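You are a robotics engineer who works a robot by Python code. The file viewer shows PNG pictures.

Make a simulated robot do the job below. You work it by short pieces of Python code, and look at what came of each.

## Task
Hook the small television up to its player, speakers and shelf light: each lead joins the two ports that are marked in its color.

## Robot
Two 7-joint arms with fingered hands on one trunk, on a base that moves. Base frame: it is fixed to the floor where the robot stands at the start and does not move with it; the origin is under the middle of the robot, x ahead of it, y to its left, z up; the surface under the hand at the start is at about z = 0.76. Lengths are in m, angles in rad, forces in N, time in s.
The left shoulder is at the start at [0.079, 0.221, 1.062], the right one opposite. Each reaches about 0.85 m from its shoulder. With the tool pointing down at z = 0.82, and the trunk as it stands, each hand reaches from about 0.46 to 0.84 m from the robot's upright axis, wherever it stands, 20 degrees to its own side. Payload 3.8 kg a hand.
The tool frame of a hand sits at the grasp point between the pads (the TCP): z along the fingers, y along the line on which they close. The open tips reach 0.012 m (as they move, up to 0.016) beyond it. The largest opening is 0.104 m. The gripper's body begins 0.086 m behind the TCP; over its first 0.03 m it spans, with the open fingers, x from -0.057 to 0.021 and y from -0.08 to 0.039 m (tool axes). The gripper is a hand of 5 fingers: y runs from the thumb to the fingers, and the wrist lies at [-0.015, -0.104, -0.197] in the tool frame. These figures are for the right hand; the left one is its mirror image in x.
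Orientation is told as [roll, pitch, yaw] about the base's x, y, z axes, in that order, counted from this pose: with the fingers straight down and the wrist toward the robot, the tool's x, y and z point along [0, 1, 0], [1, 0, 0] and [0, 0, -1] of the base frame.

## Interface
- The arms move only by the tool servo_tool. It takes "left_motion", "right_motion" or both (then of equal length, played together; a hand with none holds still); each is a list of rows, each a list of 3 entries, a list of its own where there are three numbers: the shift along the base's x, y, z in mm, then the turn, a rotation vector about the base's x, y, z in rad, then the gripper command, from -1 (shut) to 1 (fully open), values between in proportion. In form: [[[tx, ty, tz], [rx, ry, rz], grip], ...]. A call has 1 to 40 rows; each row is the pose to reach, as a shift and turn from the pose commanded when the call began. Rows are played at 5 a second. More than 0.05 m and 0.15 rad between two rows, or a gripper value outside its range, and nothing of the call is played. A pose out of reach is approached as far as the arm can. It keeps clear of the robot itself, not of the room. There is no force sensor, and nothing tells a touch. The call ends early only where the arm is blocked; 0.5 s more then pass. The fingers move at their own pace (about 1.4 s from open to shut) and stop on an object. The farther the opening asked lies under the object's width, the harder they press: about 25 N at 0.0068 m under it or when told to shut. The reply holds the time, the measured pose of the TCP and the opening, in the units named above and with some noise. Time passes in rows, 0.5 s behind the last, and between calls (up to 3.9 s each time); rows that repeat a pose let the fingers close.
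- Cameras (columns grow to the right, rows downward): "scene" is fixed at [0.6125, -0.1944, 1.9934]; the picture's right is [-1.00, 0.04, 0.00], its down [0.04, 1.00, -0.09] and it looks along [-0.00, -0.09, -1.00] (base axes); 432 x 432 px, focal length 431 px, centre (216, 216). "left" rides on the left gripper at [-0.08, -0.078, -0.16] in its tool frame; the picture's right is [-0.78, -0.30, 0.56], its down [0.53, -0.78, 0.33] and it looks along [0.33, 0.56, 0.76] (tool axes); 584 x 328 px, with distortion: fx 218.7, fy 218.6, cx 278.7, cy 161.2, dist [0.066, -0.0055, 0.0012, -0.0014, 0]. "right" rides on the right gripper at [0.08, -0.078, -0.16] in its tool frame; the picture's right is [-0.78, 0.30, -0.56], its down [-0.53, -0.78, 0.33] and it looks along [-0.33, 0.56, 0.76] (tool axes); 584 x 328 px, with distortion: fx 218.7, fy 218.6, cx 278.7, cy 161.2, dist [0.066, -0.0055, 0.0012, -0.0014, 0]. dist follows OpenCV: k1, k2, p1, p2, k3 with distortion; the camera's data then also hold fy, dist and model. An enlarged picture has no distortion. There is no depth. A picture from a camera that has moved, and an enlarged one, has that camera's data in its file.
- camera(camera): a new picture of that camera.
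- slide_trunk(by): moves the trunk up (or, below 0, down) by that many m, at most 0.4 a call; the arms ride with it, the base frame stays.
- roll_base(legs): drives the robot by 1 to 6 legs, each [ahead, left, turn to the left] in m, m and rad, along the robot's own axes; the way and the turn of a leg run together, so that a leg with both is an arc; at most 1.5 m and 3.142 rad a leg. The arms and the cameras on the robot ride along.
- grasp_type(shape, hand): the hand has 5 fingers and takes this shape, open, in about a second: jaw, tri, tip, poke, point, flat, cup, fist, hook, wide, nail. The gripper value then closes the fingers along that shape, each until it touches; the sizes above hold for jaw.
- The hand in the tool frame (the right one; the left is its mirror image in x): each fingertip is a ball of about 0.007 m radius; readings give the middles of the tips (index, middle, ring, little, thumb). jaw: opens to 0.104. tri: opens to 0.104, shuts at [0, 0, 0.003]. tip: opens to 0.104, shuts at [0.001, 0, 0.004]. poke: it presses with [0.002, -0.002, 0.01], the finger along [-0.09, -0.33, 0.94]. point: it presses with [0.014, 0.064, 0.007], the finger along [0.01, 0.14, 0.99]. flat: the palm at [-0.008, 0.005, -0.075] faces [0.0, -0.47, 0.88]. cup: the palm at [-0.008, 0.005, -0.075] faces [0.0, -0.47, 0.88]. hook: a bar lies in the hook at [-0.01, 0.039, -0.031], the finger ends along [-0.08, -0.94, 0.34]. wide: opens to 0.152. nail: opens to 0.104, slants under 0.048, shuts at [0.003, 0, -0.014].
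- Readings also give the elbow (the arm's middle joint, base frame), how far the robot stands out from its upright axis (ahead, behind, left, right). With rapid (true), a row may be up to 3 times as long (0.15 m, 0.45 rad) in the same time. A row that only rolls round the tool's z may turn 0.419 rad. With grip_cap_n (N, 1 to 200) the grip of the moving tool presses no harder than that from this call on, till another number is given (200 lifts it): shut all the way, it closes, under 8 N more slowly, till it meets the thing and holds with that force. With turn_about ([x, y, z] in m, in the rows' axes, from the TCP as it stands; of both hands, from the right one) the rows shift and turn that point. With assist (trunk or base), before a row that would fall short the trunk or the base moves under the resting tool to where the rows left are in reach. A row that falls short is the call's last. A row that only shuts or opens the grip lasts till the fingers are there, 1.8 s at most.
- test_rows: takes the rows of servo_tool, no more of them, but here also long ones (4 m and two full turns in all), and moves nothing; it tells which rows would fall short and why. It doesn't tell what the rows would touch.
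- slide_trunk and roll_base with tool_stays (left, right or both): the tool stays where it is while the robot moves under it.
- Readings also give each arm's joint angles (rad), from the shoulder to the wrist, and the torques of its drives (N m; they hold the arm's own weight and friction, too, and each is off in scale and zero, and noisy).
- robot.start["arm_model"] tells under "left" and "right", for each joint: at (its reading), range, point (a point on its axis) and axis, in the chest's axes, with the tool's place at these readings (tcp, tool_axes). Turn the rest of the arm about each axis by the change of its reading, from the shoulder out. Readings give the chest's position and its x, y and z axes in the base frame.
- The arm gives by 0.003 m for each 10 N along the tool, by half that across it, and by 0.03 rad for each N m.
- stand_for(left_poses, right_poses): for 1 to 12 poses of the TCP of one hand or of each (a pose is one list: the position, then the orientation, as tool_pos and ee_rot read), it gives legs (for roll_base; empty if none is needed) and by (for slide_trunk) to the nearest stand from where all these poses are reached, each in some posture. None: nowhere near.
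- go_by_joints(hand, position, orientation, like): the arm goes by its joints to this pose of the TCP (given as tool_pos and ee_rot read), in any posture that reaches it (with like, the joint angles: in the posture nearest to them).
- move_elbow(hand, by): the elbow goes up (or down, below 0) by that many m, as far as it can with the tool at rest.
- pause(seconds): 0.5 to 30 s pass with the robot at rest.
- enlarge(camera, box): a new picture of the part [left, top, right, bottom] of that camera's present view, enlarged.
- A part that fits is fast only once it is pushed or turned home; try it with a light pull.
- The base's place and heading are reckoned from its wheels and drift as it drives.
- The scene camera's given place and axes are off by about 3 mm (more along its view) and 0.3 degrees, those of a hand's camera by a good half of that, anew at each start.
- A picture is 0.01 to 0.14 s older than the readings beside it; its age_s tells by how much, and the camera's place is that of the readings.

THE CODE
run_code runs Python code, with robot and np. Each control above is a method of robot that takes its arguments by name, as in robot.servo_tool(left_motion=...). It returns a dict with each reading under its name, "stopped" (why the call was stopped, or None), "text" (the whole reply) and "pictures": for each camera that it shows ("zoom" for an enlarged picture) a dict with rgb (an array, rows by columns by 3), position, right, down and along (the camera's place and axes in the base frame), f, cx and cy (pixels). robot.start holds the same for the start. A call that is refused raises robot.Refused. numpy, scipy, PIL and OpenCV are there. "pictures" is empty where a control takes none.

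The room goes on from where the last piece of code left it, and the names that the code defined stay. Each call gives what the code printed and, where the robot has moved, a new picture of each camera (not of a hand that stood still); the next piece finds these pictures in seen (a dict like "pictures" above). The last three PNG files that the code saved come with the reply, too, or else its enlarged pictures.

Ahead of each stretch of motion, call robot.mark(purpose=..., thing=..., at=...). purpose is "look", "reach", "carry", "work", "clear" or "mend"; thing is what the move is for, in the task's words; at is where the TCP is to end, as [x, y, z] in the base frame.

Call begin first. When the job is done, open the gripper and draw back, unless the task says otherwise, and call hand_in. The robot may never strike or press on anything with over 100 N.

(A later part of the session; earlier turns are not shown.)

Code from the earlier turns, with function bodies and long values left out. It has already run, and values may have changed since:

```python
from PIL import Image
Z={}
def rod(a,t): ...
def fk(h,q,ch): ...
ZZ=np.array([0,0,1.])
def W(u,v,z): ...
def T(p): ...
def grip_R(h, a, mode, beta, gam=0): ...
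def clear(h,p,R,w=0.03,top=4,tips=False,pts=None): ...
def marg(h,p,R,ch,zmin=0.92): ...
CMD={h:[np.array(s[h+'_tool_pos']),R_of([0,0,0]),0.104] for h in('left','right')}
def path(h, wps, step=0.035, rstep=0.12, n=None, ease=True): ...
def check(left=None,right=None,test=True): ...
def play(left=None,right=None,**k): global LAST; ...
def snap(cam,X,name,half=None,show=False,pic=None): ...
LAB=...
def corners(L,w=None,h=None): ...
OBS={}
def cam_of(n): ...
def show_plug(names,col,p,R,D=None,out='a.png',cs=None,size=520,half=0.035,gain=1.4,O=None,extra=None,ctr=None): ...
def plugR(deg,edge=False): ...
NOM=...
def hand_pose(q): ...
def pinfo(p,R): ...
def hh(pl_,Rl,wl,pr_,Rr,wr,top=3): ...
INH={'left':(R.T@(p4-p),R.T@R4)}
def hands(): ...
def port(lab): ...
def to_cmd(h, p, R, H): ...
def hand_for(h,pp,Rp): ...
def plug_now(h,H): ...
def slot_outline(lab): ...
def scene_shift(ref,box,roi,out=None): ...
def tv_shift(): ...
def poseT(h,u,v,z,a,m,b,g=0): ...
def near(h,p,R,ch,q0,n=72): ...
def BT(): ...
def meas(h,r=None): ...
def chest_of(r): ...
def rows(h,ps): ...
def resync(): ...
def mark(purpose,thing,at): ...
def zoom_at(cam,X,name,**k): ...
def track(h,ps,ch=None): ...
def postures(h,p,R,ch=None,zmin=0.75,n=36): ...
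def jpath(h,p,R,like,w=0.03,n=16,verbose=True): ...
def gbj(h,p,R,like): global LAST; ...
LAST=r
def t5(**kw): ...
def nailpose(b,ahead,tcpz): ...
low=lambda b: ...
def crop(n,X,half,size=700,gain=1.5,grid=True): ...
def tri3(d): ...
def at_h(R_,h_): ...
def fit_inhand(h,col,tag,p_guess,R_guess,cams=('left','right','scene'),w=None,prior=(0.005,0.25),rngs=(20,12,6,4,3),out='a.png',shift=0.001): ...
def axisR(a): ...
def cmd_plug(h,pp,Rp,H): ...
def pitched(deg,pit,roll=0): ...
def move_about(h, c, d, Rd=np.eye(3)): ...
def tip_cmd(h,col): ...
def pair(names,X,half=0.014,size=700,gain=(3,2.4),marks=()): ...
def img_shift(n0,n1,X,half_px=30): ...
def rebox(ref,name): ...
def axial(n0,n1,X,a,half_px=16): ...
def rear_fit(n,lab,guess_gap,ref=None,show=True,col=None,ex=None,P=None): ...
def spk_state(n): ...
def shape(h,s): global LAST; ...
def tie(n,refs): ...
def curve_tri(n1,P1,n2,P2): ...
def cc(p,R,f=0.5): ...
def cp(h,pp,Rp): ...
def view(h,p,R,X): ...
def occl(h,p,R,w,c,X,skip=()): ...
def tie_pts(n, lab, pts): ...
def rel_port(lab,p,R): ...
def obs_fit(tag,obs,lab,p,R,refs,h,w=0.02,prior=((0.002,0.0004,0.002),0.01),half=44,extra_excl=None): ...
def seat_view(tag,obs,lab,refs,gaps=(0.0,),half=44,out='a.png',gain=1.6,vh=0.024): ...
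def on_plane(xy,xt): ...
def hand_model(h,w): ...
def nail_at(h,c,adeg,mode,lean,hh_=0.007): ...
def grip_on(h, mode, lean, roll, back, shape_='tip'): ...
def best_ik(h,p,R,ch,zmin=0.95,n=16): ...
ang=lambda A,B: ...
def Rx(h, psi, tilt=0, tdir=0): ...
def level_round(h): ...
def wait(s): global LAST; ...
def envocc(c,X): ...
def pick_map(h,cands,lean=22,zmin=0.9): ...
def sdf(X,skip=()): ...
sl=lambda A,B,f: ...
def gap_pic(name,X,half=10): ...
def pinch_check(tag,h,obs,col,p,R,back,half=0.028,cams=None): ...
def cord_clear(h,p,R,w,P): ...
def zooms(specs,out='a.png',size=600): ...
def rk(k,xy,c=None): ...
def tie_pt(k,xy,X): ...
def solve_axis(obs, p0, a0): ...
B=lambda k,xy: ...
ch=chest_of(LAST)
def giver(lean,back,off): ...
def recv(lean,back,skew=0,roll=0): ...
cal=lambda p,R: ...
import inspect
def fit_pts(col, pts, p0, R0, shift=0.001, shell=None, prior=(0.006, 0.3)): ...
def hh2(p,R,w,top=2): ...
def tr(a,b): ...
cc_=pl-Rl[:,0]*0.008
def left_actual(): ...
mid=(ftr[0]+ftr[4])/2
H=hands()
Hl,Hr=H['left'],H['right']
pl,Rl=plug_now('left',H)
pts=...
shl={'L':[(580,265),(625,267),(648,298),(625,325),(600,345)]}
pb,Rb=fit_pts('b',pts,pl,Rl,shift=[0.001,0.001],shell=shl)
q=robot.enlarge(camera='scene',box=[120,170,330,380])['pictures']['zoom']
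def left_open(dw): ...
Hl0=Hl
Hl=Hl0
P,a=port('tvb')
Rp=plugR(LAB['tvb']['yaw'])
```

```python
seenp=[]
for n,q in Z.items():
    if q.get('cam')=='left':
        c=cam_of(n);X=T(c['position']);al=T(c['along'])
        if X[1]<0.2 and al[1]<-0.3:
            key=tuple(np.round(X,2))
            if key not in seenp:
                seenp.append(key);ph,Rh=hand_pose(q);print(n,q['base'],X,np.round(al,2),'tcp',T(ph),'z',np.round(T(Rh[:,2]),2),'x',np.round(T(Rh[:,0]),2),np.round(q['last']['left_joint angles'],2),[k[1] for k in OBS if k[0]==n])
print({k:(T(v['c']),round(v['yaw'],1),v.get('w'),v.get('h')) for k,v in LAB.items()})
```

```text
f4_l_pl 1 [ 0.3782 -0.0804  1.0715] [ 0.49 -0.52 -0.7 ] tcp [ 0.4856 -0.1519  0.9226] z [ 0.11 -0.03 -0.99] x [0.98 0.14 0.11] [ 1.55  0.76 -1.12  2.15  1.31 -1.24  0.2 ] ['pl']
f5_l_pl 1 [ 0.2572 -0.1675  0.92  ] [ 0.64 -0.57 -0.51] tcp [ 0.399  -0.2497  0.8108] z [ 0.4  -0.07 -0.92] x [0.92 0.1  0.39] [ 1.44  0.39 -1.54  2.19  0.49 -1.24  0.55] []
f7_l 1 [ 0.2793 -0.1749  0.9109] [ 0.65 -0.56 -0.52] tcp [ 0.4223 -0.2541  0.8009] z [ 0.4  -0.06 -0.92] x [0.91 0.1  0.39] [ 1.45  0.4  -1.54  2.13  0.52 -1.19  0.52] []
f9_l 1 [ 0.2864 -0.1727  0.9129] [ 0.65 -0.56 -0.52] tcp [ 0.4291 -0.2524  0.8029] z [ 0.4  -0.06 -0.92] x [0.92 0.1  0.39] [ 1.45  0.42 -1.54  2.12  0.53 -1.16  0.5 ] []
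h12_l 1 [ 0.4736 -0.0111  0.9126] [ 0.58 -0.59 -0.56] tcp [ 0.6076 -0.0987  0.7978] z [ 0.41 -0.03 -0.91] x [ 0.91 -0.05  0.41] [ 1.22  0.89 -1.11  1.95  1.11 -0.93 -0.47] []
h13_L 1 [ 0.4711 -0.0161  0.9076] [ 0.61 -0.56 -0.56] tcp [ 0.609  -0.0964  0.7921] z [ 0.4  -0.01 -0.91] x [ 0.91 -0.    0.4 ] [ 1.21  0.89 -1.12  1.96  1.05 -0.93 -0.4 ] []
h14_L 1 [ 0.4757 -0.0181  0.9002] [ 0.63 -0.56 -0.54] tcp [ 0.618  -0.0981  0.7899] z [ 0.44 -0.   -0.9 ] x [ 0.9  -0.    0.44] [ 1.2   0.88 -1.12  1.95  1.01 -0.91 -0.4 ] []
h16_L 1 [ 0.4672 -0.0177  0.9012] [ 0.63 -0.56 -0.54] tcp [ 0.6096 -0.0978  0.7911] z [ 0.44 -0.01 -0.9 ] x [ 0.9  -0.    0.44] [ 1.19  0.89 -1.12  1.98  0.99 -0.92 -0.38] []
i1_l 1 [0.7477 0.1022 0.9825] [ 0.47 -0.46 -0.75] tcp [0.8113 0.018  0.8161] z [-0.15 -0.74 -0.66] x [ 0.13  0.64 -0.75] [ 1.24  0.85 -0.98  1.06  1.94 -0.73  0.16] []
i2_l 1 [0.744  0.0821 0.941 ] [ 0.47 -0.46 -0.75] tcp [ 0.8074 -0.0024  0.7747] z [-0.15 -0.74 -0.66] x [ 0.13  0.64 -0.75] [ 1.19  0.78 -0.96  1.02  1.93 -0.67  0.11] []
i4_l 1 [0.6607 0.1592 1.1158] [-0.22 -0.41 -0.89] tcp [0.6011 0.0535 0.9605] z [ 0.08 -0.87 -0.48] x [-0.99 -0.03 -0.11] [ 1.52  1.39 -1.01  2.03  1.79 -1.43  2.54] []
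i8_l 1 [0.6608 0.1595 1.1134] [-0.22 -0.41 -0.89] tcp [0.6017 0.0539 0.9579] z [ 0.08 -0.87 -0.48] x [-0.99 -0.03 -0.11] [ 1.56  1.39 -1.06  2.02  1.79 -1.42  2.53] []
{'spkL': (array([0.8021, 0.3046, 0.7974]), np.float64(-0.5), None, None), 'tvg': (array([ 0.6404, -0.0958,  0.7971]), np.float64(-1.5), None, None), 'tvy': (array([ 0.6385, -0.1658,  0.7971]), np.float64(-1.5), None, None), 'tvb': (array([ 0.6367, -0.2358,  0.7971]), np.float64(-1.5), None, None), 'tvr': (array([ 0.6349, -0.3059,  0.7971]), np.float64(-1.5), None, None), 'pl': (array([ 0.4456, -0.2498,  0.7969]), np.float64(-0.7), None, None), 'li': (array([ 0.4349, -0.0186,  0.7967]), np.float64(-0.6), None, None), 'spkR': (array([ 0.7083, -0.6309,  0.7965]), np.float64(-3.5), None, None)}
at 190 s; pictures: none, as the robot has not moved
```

```python
seenp=[]
for n,q in Z.items():
    if q.get('cam')=='left':
        c=cam_of(n);X=T(c['position']);al=T(c['along'])
        key=tuple(np.round(X/2,2))
        if key not in seenp and X[1]<0.25:
            seenp.append(key);ph,Rh=hand_pose(q);print(n,q['base'],np.round(X,2),np.round(al,1),np.round(T(ph),2),np.round(T(Rh[:,2]),1),[k[1] for k in OBS if k[0]==n])
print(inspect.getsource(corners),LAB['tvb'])
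```

```text
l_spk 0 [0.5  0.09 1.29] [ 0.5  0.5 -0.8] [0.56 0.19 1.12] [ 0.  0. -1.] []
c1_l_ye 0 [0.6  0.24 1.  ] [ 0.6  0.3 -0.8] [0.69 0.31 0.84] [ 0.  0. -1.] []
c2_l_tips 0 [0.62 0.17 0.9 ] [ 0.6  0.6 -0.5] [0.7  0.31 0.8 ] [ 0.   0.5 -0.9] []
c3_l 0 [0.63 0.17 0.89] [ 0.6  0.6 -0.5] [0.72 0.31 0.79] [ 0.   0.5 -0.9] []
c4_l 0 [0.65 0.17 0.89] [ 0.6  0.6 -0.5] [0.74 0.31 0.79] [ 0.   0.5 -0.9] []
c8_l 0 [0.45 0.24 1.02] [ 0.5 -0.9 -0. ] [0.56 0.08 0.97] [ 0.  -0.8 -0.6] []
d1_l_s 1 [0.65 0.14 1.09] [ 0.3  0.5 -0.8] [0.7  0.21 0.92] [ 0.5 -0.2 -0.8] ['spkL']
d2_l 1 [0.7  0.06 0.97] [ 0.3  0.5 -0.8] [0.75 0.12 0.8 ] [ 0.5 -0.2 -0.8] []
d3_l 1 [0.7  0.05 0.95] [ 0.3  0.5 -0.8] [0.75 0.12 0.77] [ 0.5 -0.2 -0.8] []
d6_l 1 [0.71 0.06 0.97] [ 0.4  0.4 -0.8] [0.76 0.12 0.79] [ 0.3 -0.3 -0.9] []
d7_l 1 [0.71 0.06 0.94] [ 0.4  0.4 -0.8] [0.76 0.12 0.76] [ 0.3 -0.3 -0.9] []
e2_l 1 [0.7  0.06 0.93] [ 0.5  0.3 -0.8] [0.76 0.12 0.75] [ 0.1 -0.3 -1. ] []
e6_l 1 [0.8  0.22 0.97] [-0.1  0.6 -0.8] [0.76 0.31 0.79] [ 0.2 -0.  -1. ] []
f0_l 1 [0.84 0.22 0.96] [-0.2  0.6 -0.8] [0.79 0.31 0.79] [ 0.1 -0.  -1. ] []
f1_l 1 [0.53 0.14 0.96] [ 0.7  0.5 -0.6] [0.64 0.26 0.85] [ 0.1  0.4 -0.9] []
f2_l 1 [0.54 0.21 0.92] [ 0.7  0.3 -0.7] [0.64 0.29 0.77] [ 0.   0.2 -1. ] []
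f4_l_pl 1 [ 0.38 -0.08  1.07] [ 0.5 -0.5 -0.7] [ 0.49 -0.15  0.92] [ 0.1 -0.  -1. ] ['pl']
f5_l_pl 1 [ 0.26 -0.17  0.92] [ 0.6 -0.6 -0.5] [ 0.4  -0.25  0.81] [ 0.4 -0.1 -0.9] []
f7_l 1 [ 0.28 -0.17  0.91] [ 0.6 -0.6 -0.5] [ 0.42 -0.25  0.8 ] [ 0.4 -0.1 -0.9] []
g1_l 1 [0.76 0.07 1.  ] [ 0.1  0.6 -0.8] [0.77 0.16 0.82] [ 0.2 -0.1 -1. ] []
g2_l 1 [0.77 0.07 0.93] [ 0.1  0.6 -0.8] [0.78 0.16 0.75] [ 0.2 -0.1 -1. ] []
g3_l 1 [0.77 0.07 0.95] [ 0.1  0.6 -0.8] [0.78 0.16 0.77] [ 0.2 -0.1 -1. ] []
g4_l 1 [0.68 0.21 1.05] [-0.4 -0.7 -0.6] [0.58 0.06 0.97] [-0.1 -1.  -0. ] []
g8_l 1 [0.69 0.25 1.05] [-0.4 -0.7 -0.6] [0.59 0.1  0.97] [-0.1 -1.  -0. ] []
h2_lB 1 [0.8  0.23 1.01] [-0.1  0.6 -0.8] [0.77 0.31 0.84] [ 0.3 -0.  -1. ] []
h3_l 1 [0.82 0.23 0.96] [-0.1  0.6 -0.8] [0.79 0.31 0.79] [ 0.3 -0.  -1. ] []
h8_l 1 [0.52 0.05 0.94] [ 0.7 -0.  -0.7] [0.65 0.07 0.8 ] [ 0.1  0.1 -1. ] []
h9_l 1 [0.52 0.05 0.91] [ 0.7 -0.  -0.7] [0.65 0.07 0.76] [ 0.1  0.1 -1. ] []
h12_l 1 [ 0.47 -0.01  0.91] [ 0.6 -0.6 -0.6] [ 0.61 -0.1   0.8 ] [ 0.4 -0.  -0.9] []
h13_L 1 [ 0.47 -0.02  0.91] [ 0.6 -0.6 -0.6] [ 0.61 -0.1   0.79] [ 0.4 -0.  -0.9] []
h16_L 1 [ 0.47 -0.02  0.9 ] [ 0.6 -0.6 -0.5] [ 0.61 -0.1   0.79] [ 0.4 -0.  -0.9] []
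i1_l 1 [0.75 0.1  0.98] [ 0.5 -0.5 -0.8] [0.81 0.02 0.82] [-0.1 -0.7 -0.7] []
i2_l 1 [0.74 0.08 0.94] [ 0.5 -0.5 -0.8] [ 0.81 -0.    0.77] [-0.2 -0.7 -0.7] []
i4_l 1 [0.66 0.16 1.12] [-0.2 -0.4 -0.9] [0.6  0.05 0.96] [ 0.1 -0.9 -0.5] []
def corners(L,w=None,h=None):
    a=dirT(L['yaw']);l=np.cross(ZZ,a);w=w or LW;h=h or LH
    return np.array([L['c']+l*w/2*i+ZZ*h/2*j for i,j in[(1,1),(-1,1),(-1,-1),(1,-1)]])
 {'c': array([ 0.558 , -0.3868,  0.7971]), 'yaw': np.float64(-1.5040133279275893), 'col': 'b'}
at 190 s; pictures: none, as the robot has not moved
```

```python
p,R,_=CMD['left'];x_,z_=R[:,0],R[:,2]
psl=[(p,R,0.0),(p+x_*0.0007,R,0.015),(p+x_*0.003-z_*0.003,R,0.016),(p+x_*0.008-z_*0.013,R,0.016),(p+x_*0.014-z_*0.033,R,0.018),(p+x_*0.017-z_*0.048,R,0.022)]
psr=[(CMD['right'][0],CMD['right'][1],0.0)]*len(psl)
mark('clear','blue lead',psl[-1][0])
play(left=psl,right=psr,grip_cap_n=15)
print(np.round(np.array(LAST['right_fingertips'])[[0,4]]*1000,1))
H=hands();pr_,Rr_=plug_now('right',H)
pg,Rg,_=fit_inhand('right','b','j1',pr_,Rr_,cams=('left','right'),rngs=(14,8,4,3))
H=hands();print([np.round(1000*Rg.T@(H['right'][0]+H['right'][1]@np.array(LAST['right_fingertips'][f])-pg),1) for f in(0,4)],np.round(Rg.T@H['right'][1],2))
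```

```text
left T [0.5791 0.0925 0.9811] err mm [ 0.6 -1.6 -0. ] rot [-0.033 -1.782  2.325] w 0.0235 q [ 1.57  1.55 -1.01  2.08  1.9  -1.44  2.46] elb [0.31 0.44 1.08]
right T [0.6043 0.0394 0.9563] err mm [0.7 1.  1.4] rot [-1.884 -1.428 -1.718] w 0.0138 q [ 1.84  0.16 -1.58  1.81  0.47 -0.96  1.12] elb [ 0.33 -0.36  1.07]
[[  3.9  14.3   3.7]
 [  1.8 -13.3   4. ]]
fit {'j1_l': (20, 0.22), 'j1_r': (35, 0.16)} shifts [1.19 0.55 0.   0.  ] sd mm [0.62 0.46 0.37] deg [0.6 0.5 0.6]
front [0.6135 0.0343 0.9514] yaw -42.5 pitch -12.3 roll 23.5 | in hand front mm [-8.7  1.7  9.9] axis [-0.871  0.072  0.486]
[array([-13.1,  13.5,   1.5]), array([-13.1, -13.9,  -2.3])] [[-0.87  0.07  0.49]
 [ 0.14  0.98  0.11]
 [-0.47  0.17 -0.87]]
at 193 s; pictures: scene, left, a.png
```

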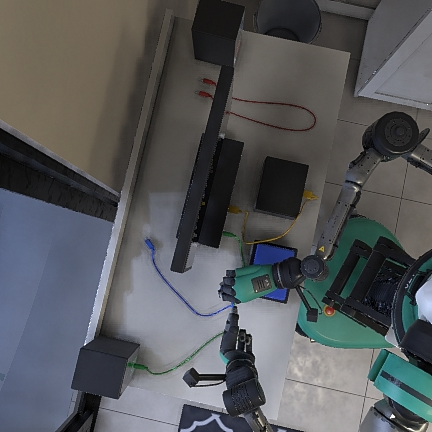

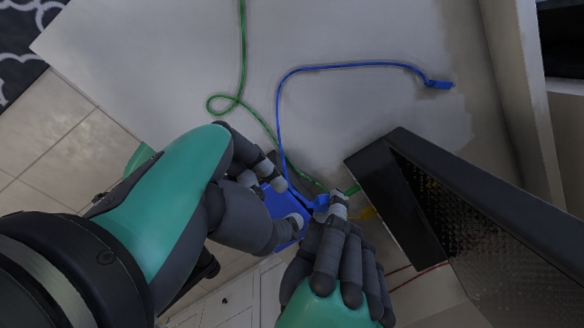

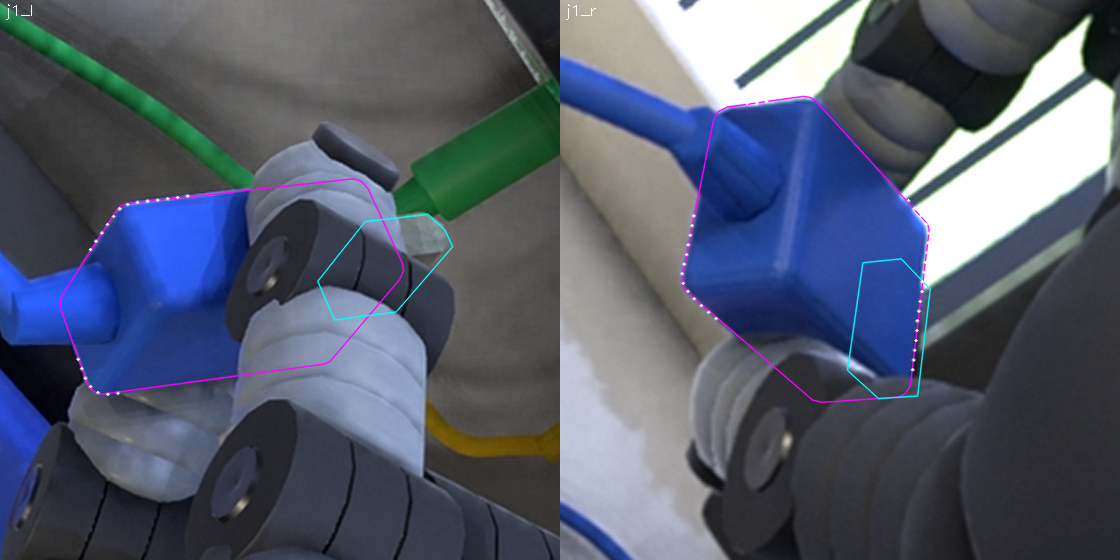

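```python
P,a=port('tvb');Rp=plugR(LAB['tvb']['yaw'])
for g,dz in((0.0,0),(0.012,0),(0.016,0),(0.016,0.01),(0.02,0.01),(0.022,0.02),(0.022,0.05)):
    p,R=hand_for('right',P-a*g+ZZ*dz,Rp);print(g,dz,clear('right',p,R,0.018,3))
pR,RR=hand_for('right',P-a*0.016,Rp)
rng_=np.random.default_rng(0);res=[]
q0=np.array(LAST['left_joint angles'])
for it in range(6000):
    u,v,z=rng_.uniform([0.5,-0.12,0.86],[0.72,0.10,0.98]);az=rng_.uniform(-120,0);ln=rng_.uniform(10,75);ro=rng_.uniform(-30,30)
    p,R=poseT('left',u,v,z,az,'I',ln,ro);X=P-a*0.006
    uv,d,c=view('left',p,R,X)
    if not(50<uv[0]<530 and 35<uv[1]<290) or d>0.33 or (R@NOM['left'][1])[:,2]@(X-p-R@NOM['left'][0])<0:continue
    cw=p+R@NOM['left'][0]
    if clear('left',p,R,0.022,1)[0][0]<30:continue
    if min(occl('left',p,R,0.022,cw,Y,skip=('cam',))[0] for Y in(X,X-a*0.03,X+ZZ*0.015))<6:continue
    o1=min(occl('right',pR,RR,0.018,cw,Y)[0] for Y in(P,P-a*0.008,P-a*0.014))
    if o1<1.5:continue
    if hh(p,R,0.022,pR,RR,0.018,1)[0][1]<40:continue
    dv=T(cw-X);el=np.degrees(np.arcsin(dv[2]/d));azc=np.degrees(np.arctan2(-dv[0],dv[1]))
    if azc<8:continue
    res.append((d,el,azc,u,v,z,az,ln,ro,o1,uv))
res.sort(key=lambda r:r[0]/np.cos(np.radians(r[1]))**1.5);print(len(res));k=0
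for r in res[:60]:
    p,R=poseT('left',*r[3:7],'I',*r[7:9]);b=best_ik('left',p,R,ch)
    if b and b[0]>0.25:
        print(np.round(r[:10],2),r[10],round(b[0],2),np.round(b[1],2),round(ang(R,CMD['left'][1])));k+=1
        if k>10:break
```

```text
0.0 0 [(3, 'tvbase', 'itip'), (12, 'player', 'thumb'), (31, 'yplug', 'index')]
0.012 0 [(4, 'player', 'thumb'), (15, 'tvbase', 'itip'), (31, 'yplug', 'index')]
0.016 0 [(1, 'player', 'thumb'), (19, 'tvbase', 'itip'), (31, 'yplug', 'index')]
0.016 0.01 [(9, 'player', 'thumb'), (19, 'tvbase', 'itip'), (34, 'yplug', 'index')]
0.02 0.01 [(6, 'player', 'thumb'), (23, 'tvbase', 'itip'), (34, 'yplug', 'index')]
0.022 0.02 [(11, 'player', 'thumb'), (25, 'tvbase', 'itip'), (39, 'yplug', 'index')]
0.022 0.05 [(28, 'tvbase', 'ttip'), (30, 'player', 'thumb'), (58, 'yplug', 'itip')]
5
[  0.32  60.68  22.21   0.59  -0.04   0.89 -85.49  10.99 -17.34   4.7 ] [447. 108.] 0.52 [ 2.01  0.96 -1.67  1.99  1.37 -1.38  1.54] 87
[  0.29  65.43  14.07   0.6   -0.07   0.87 -49.62  14.97 -13.82   5.3 ] [466. 231.] 0.46 [ 2.03  0.75 -1.76  1.95  1.24 -1.55  2.34] 60
[  0.3   64.85  22.54   0.6   -0.11   0.88 -71.57  25.56 -18.76   4.  ] [387. 175.] 0.51 [ 2.02  0.85 -1.76  2.    1.24 -1.22  2.08] 68
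at 193 s; pictures: none, as the robot has not moved
```

```python
H=hands();pg,Rg=plug_now('right',H)
off=CMD['right'][0]-H['right'][0];print('cmd-cal',np.round(1000*T(off),1),ang(CMD['right'][1],H['right'][1]))
wps=[cp('right',W(0.600,-0.09,0.948),sl(Rg,Rp,0.5)),cp('right',W(0.605,-0.205,0.905),sl(Rg,Rp,0.93)),cp('right',P-a*0.024+ZZ*0.050,Rp),cp('right',P-a*0.019+ZZ*0.011,Rp)]
ps=path('right',wps,step=0.028);_=track('right',ps);check(right=ps)
for q in ps:print(T(q[0]+q[1]@INH['right'][0]),clear('right',q[0],q[1],0.018,2))
```

```text
cmd-cal [ 0.7 -1.4 -2.3] 0.23812279910234938
right track: unreachable [] min margin 0.57 max jump 0.43 min clear (7, 'player', 'thumb') end elbow [ 0.21 -0.49  1.01] q [ 1.55  0.76 -1.48  1.59  1.99 -0.7  -1.4 ]
right 16 rows; min clear ((7, 'player', 'thumb'), 15)
every row is in reach
right fingertips at the last pose, as now bent (base frame): [[0.535, -0.362, 0.813], [0.507, -0.38, 0.87], [0.516, -0.389, 0.883], [0.523, -0.394, 0.892], [0.525, -0.389, 0.809]]
[0.611  0.015  0.9492] [(69, 'screen', 'itip'), (91, 'lens', 'thumb')]
[ 0.6079 -0.0034  0.9493] [(72, 'screen', 'itip'), (90, 'lens', 'ttip')]
[ 0.6052 -0.0227  0.9492] [(76, 'screen', 'itip'), (89, 'lens', 'ttip')]
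[ 0.6028 -0.0434  0.949 ] [(79, 'screen', 'itip'), (88, 'lens', 'ttip')]
[ 0.6009 -0.0655  0.9486] [(80, 'screen', 'little'), (87, 'lens', 'ttip')]
[ 0.6    -0.0888  0.948 ] [(80, 'screen', 'little'), (87, 'lens', 'ttip')]
[ 0.5997 -0.1141  0.9453] [(80, 'screen', 'little'), (92, 'lens', 'ttip')]
[ 0.5998 -0.1413  0.9383] [(79, 'screen', 'little'), (97, 'player', 'ttip')]
[ 0.6006 -0.1675  0.9282] [(78, 'screen', 'little'), (85, 'player', 'ttip')]
[ 0.6024 -0.1899  0.9162] [(75, 'player', 'ttip'), (76, 'screen', 'little')]
[ 0.6054 -0.2066  0.9036] [(65, 'player', 'ttip'), (72, 'screen', 'little')]
[ 0.6089 -0.2209  0.8862] [(52, 'player', 'ttip'), (56, 'tvbase', 'ttip')]
[ 0.6115 -0.2315  0.8657] [(39, 'player', 'ttip'), (39, 'tvbase', 'ttip')]
[ 0.6126 -0.2354  0.8465] [(27, 'player', 'thumb'), (29, 'tvbase', 'ttip')]
[ 0.6145 -0.2358  0.8284] [(17, 'player', 'thumb'), (25, 'tvbase', 'itip')]
[ 0.6175 -0.2353  0.8101] [(7, 'player', 'thumb'), (22, 'tvbase', 'itip')]
at 193 s; pictures: scene
```

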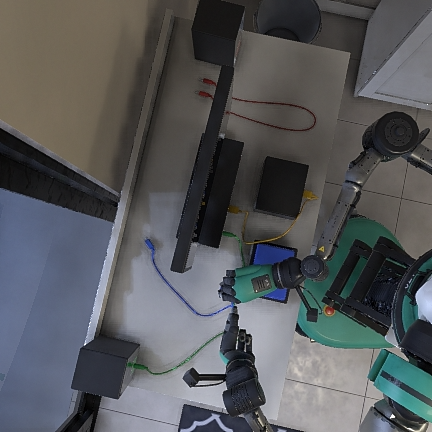

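```python
mark('carry','blue lead',ps[-1][0])
play(right=ps)
print(np.round(np.array(LAST['right_fingertips'])[[0,4]]*1000,1))
H=hands();pg,Rg=plug_now('right',H);rel_port('tvb',pg,Rg)
snap('right',P-a*0.015,'j2_r',half=40);snap('scene',P-a*0.015,'j2_s',half=20)
show_plug(['j2_r','j2_s'],'b',pg,Rg,size=800,half=0.036,gain=1.8,ctr=P-a*0.015+ZZ*0.005,extra=[(slot_outline('tvb'),(0,255,0),True),(corners(LAB['tvb']),(255,255,0),True)])
```

```text
right T [ 0.6065 -0.2353  0.8152] err mm [1.5 1.2 0.9] rot [-0.259 -2.862 -0.56 ] w 0.0129 q [ 1.71  0.76 -1.68  1.59  2.14 -0.62 -1.46] elb [ 0.22 -0.5   1.04]
[[  2.9  12.5   4.1]
 [  3.3 -12.    1.3]]
tip-port mm [-9.05  1.6  12.69] front [-18.35   1.59  12.68] rot deg [-0.2 -0.1  0.1]
at 197 s; pictures: scene, right, a.png
```

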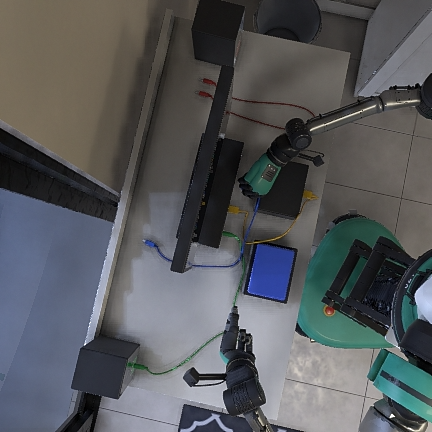

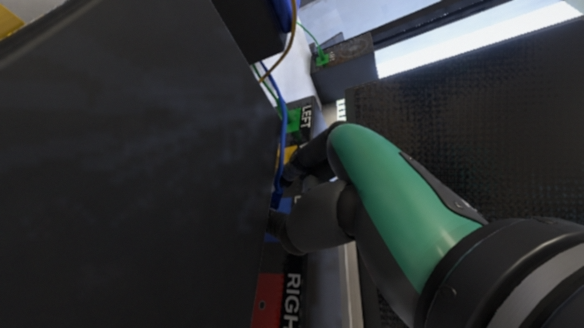

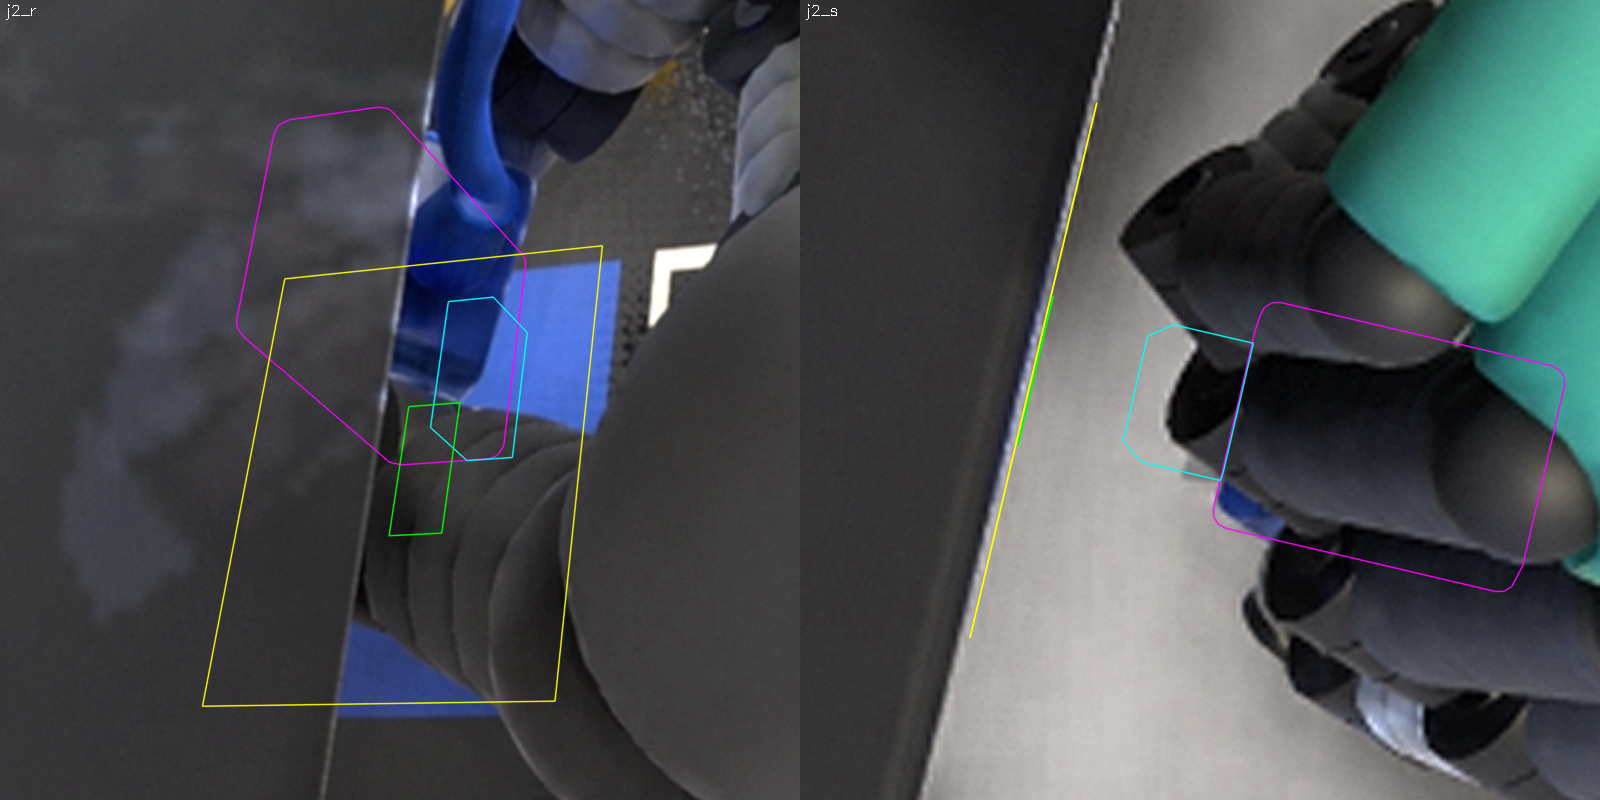

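```python
Xp=pg-Rg[:,0]*0.013
snap('left',Xp,'j2_l',half=27);snap('left',Xp,'j2_lw',half=80);snap('scene',Xp,'j2_sw',half=60);snap('right',Xp,'j2_rw',half=90)
print(view('left',*H['left'],Xp))
zooms({'L':('j2_l',Xp,0.04,1.8),'LW':('j2_lw',Xp,0.14,1.6),'SW':('j2_sw',Xp,0.16,1.5),'RW':('j2_rw',Xp,0.08,1.8)},size=700)
```

```text
(array([375., 240.]), np.float64(0.54), array([0.64 , 0.199, 1.134]))
at 201 s; pictures: a.png
```

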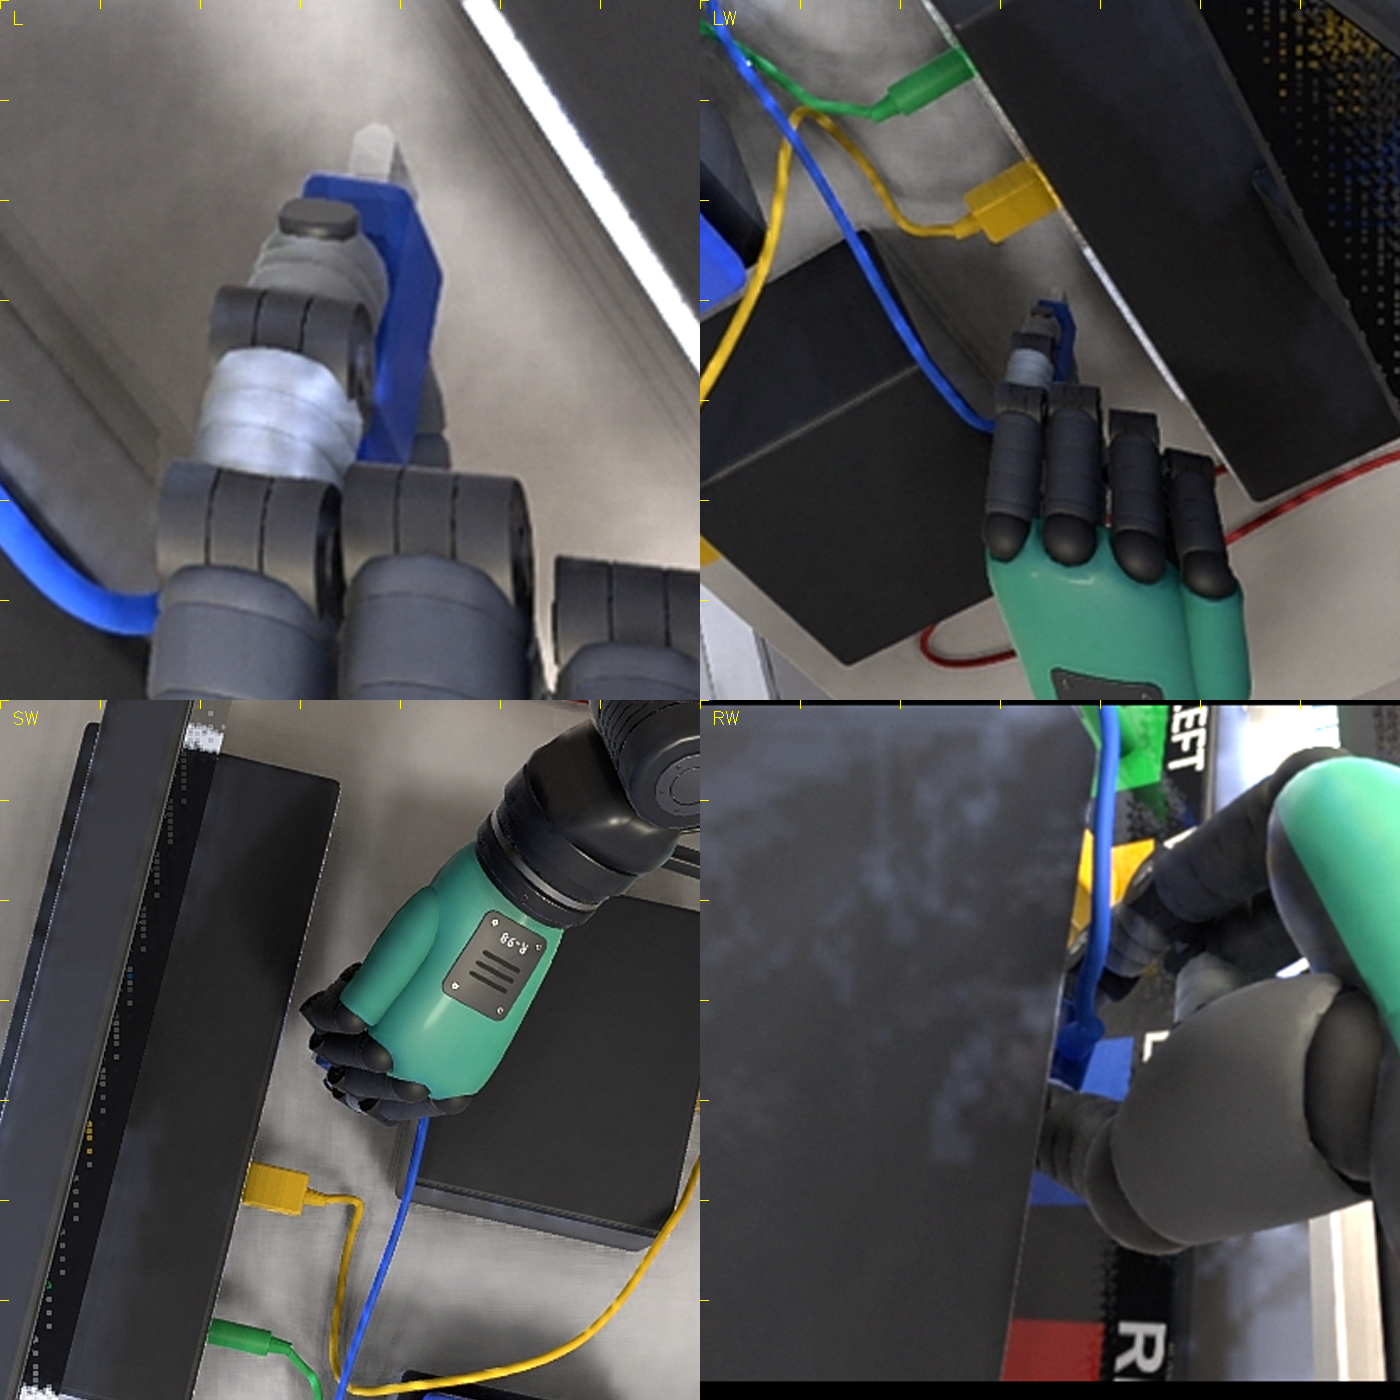

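```python
H=hands();Hl,Hr=H['left'],H['right']
snap('right',Xp,'j3_r',half=40);snap('left',Xp,'j3_l',half=27)
zooms({'L':('j3_l',Xp,0.035,1.9),'R':('j3_r',Xp,0.035,2.3)},size=800)
print(LAST['clock'],np.round(np.array(LAST['right_fingertips'])[[0,4]]*1000,1))
```

```text
196.3 [[  2.9  12.5   4.1]
 [  3.3 -12.    1.3]]
at 206 s; pictures: a.png
```

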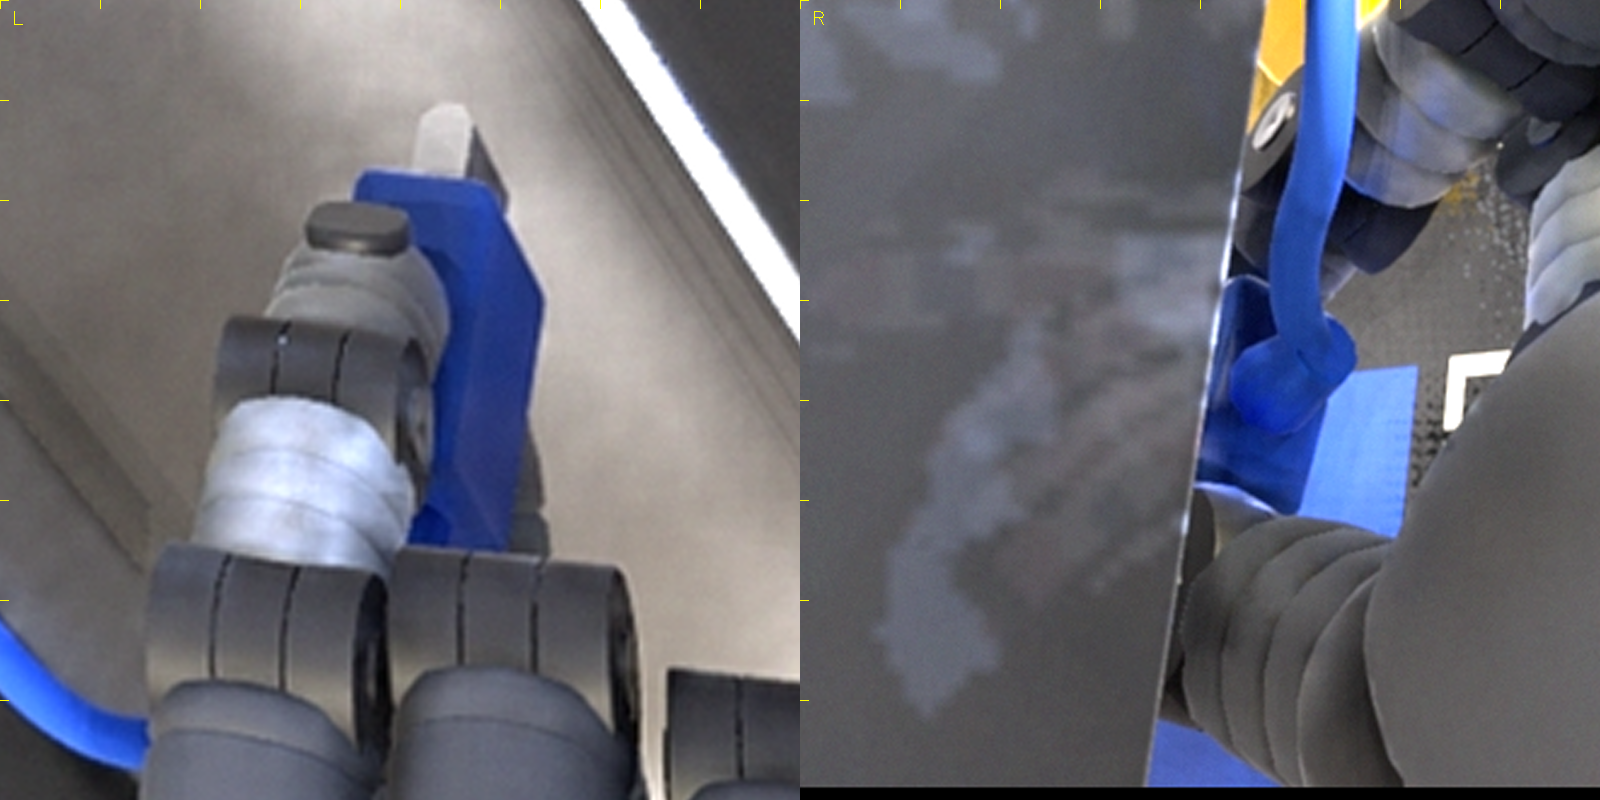

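```python
pts={'L':[(355,185),(366,172),(420,176),(480,181),(497,198),(520,250),(543,300),(528,400),(510,548)],'R':[(440,277),(468,284),(526,428),(515,470),(502,510)]}
shl={'L':[(415,160),(420,115),(445,102),(468,110),(490,165),(507,195)]}
c0=pg-Rg[:,0]*0.013;Q=rod(Rg[:,1],np.radians(45))
pb,Rb=fit_pts('b',pts,c0+Q@(pg-c0),Q@Rg,shift=[0.002,0.0002],shell=shl)
print(pinfo(pb,Rb),np.round(1000*Hr[1].T@(pb-Hr[0]),1),np.round(Hr[1].T@Rb,3))
show_plug(['j3_l','j3_r'],'b',pb,Rb,cs=fit_pts.cs,size=800,half=0.032,gain=1.9,ctr=Xp)
r=robot.camera(camera='right');ft=np.array(r['right_fingertips']);print(r['clock'],np.round(ft[[0,4]]*1000,1))
print([np.round(1000*Rb.T@(Hr[0]+Hr[1]@ft[f]-pb),1) for f in(0,4)],np.round(Rb.T@Hr[1],2))
mid=(ft[0]+ft[4])/2
def pinch_pose(u,v,z,yaw,lean):
    R=plugR(yaw)@recv(lean,0.013)[1];return W(u,v,z)-R@mid,R
for lean in(15,20,25):
    for yaw in(-1.5,-15,-25,-35):
        print(lean,yaw,[clear('right',*pinch_pose(0.611,-0.235,z,yaw,lean),0.016,2) for z in(0.83,0.80)])
for lean in(15,20,25,29):print(lean,[clear('right',*pinch_pose(u,-0.235,z,-1.5,lean),0.016,2) for u,z in((0.63,0.865),(0.622,0.838))])
```

```text
res [ 0.9 -0.2 -0.7  0.3  0.4 -0.4  0.2 -0.4  0.3  0.9 -0.8  0.5  0.7 -0.6 -0.9 -0.1  1.   0.7 -1.3  0.1] shifts [-0.56 -1.45  0.    0.01] sd [1.63 0.62 0.77] [0.6 0.6 1.2]
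front [ 0.6166 -0.2357  0.7994] yaw 1.3 pitch -54.0 roll 9.6 [-1.7 -2.3 19.7] [[-0.126  0.017 -0.992]
 [-0.062  0.998  0.025]
 [ 0.99   0.064 -0.125]]
Traceback (most recent call last):
  File "code208", line 8, in <module>
    r=robot.camera(camera='right');ft=np.array(r['right_fingertips']);print(r['clock'],np.round(ft[[0,4]]*1000,1))
                                               ~^^^^^^^^^^^^^^^^^^^^
KeyError: 'right_fingertips'
at 210 s; pictures: a.png
```

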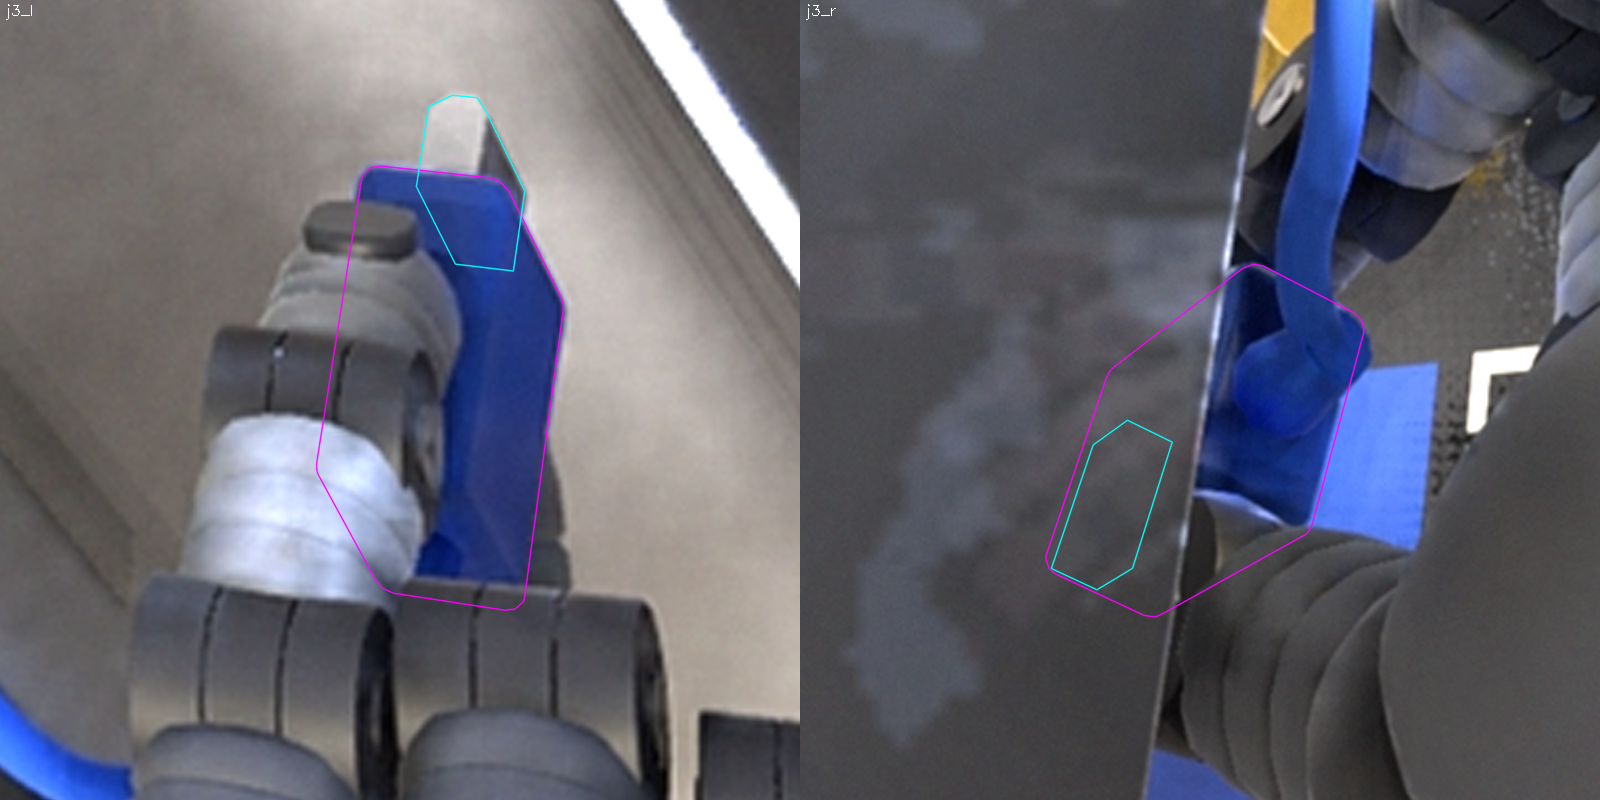

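```python
ft=np.array(LAST['right_fingertips']);mid=(ft[0]+ft[4])/2
pg,Rg=pb,Rb;INH['right']=(Hr[1].T@(pb-Hr[0]),Hr[1].T@Rb)
print([np.round(1000*Rb.T@(Hr[0]+Hr[1]@ft[f]-pb),1) for f in(0,4)],np.round(plugR(-1.5).T@Hr[1],2),T(Hr[0]+Hr[1]@mid))
def pinch_pose(u,v,z,yaw,lean):
    R=plugR(yaw)@recv(lean,0.013)[1];return W(u,v,z)-R@mid,R
f_=lambda L:' '.join('%d:%s/%s'%x for x in L)
for lean in(15,20,25):
    for yaw in(-1.5,-15,-25,-35):
        print(lean,yaw,[f_(clear('right',*pinch_pose(0.609,-0.235,z,yaw,lean),0.016,2)) for z in(0.83,0.80)])
for lean in(10,15,20,25,29):print(lean,[f_(clear('right',*pinch_pose(u,-0.235,z,-1.5,lean),0.016,2)) for u,z in((0.635,0.875),(0.622,0.838),(0.62,0.799))])
```

```text
[array([-17. ,  13.8,  -2.3]), array([-18.3, -10.8,  -3. ])] [[-0.87  0.07  0.49]
 [ 0.14  0.98  0.11]
 [-0.47  0.16 -0.87]] [ 0.6043 -0.234   0.8123]
15 -1.5 ['17:tvbase/ttip 36:player/thumb', '7:tvbase/ring 23:player/thumb']
15 -15 ['15:tvbase/itip 30:player/thumb', '4:tvbase/ring 16:player/thumb']
15 -25 ['13:tvbase/itip 26:player/thumb', '4:tvbase/ring 12:player/thumb']
15 -35 ['10:tvbase/index 23:player/thumb', '3:tvbase/ring 8:player/thumb']
20 -1.5 ['17:tvbase/ttip 34:player/thumb', '10:tvbase/ring 18:player/thumb']
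20 -15 ['15:tvbase/itip 28:player/thumb', '8:tvbase/ring 12:player/thumb']
20 -25 ['13:tvbase/itip 24:player/thumb', '7:tvbase/ring 8:player/thumb']
20 -35 ['10:tvbase/index 21:player/thumb', '4:player/thumb 6:tvbase/ring']
25 -1.5 ['17:tvbase/ttip 31:player/thumb', '13:player/thumb 14:tvbase/ring']
25 -15 ['15:tvbase/itip 26:player/thumb', '8:player/thumb 11:tvbase/ring']
25 -25 ['13:tvbase/itip 22:player/thumb', '4:player/thumb 10:tvbase/ring']
25 -35 ['11:tvbase/itip 19:player/thumb', '1:player/thumb 8:tvbase/ring']
10 ['6:screen/little 31:tvbase/itip', '4:tvbase/ttip 19:screen/little', '0:tvbase/ring 21:screen/little']
15 ['14:screen/little 31:tvbase/itip', '4:tvbase/ttip 27:screen/little', '2:tvbase/ring 28:yplug/index']
20 ['19:screen/little 32:tvbase/itip', '4:tvbase/ttip 32:screen/little', '4:tvbase/ring 26:player/thumb']
25 ['25:screen/little 32:tvbase/itip', '4:tvbase/ttip 38:screen/little', '6:tvbase/ttip 20:player/thumb']
29 ['29:screen/little 32:tvbase/itip', '4:tvbase/ttip 42:screen/little', '6:tvbase/ttip 16:player/thumb']
at 210 s; pictures: none, as the robot has not moved
```

```python
def pinch_pose(u,v,z,yaw,lean):
    R=plugR(yaw)@recv(lean,0.013)[1]@rod(np.array([1.,0,0]),-0.085);return W(u,v,z)-R@mid,R
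print(np.round(plugR(0).T@pinch_pose(0,0,0,0,20)[1]@np.array([0,0.996,0.085]),3))
wps=[(*to_cmd('right',*pinch_pose(0.607,-0.233,0.853,-8,35),H),0.0),(*to_cmd('right',*pinch_pose(0.620,-0.229,0.864,-15,42),H),0.0)]
ps=path('right',wps,step=0.014,rstep=0.08)
for q in ps:
    ph=Hr[0]+q[0]-CMD['right'][0];pp=ph+q[1]@INH['right'][0];Rr=q[1]@INH['right'][1];print(T(pp+Rr[:,0]*0.0093),pinfo(pp,Rr),f_(clear('right',ph,q[1],0.016,2)))
_=track('right',ps)
mark('mend','blue lead',ps[-1][0])
play(right=ps)
H=hands();Hl,Hr=H['left'],H['right'];pl,Rl=plug_now('right',H);Xp=pl-Rl[:,0]*0.012
snap('right',Xp,'j4_r',half=40);snap('left',Xp,'j4_l',half=27)
show_plug(['j4_l','j4_r'],'b',pl,Rl,size=800,half=0.036,gain=1.9,ctr=Xp)
print(np.round(np.array(LAST['right_fingertips'])[[0,4]]*1000,1))
```

```text
[ 0.  1. -0.]
[ 0.6227 -0.2358  0.8032] front [ 0.617  -0.2358  0.8106] yaw -0.3 pitch -52.9 roll 7.8 16:player/thumb 21:tvbase/itip
[ 0.6236 -0.2362  0.815 ] front [ 0.6178 -0.2359  0.8222] yaw -2.1 pitch -51.4 roll 5.6 21:tvbase/itip 23:player/thumb
[ 0.625  -0.2364  0.8264] front [ 0.619  -0.236   0.8335] yaw -4.1 pitch -49.7 roll 3.2 22:tvbase/itip 31:player/thumb
[ 0.6268 -0.2366  0.8352] front [ 0.6206 -0.2359  0.8421] yaw -6.1 pitch -47.7 roll 0.8 25:tvbase/itip 38:player/thumb
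[ 0.6308 -0.2366  0.8416] front [ 0.6243 -0.2356  0.8482] yaw -8.9 pitch -45.1 roll 0.6 26:tvbase/itip 42:player/thumb
[ 0.636  -0.2361  0.846 ] front [ 0.6293 -0.2348  0.8523] yaw -11.2 pitch -42.8 roll 0.5 25:tvbase/itip 47:player/thumb
[ 0.6411 -0.2355  0.8484] front [ 0.6343 -0.2339  0.8545] yaw -13.1 pitch -40.9 roll 0.5 25:tvbase/itip 50:player/thumb
right track: unreachable [] min margin 0.69 max jump 0.17 min clear (14, 'player', 'thumb') end elbow [ 0.21 -0.5   1.09] q [ 1.96  0.79 -1.88  1.81  1.56 -0.36 -0.86]
right T [ 0.6193 -0.2298  0.8675] err mm [-0.3  1.3  1.2] rot [-0.572 -2.866 -0.109] w 0.0127 q [ 2.02  0.77 -1.94  1.81  1.63 -0.33 -0.89] elb [ 0.22 -0.49  1.1 ]
[[ -0.5  13.4   3.1]
 [  2.8 -13.6   3.2]]
at 212 s; pictures: scene, right, a.png
```

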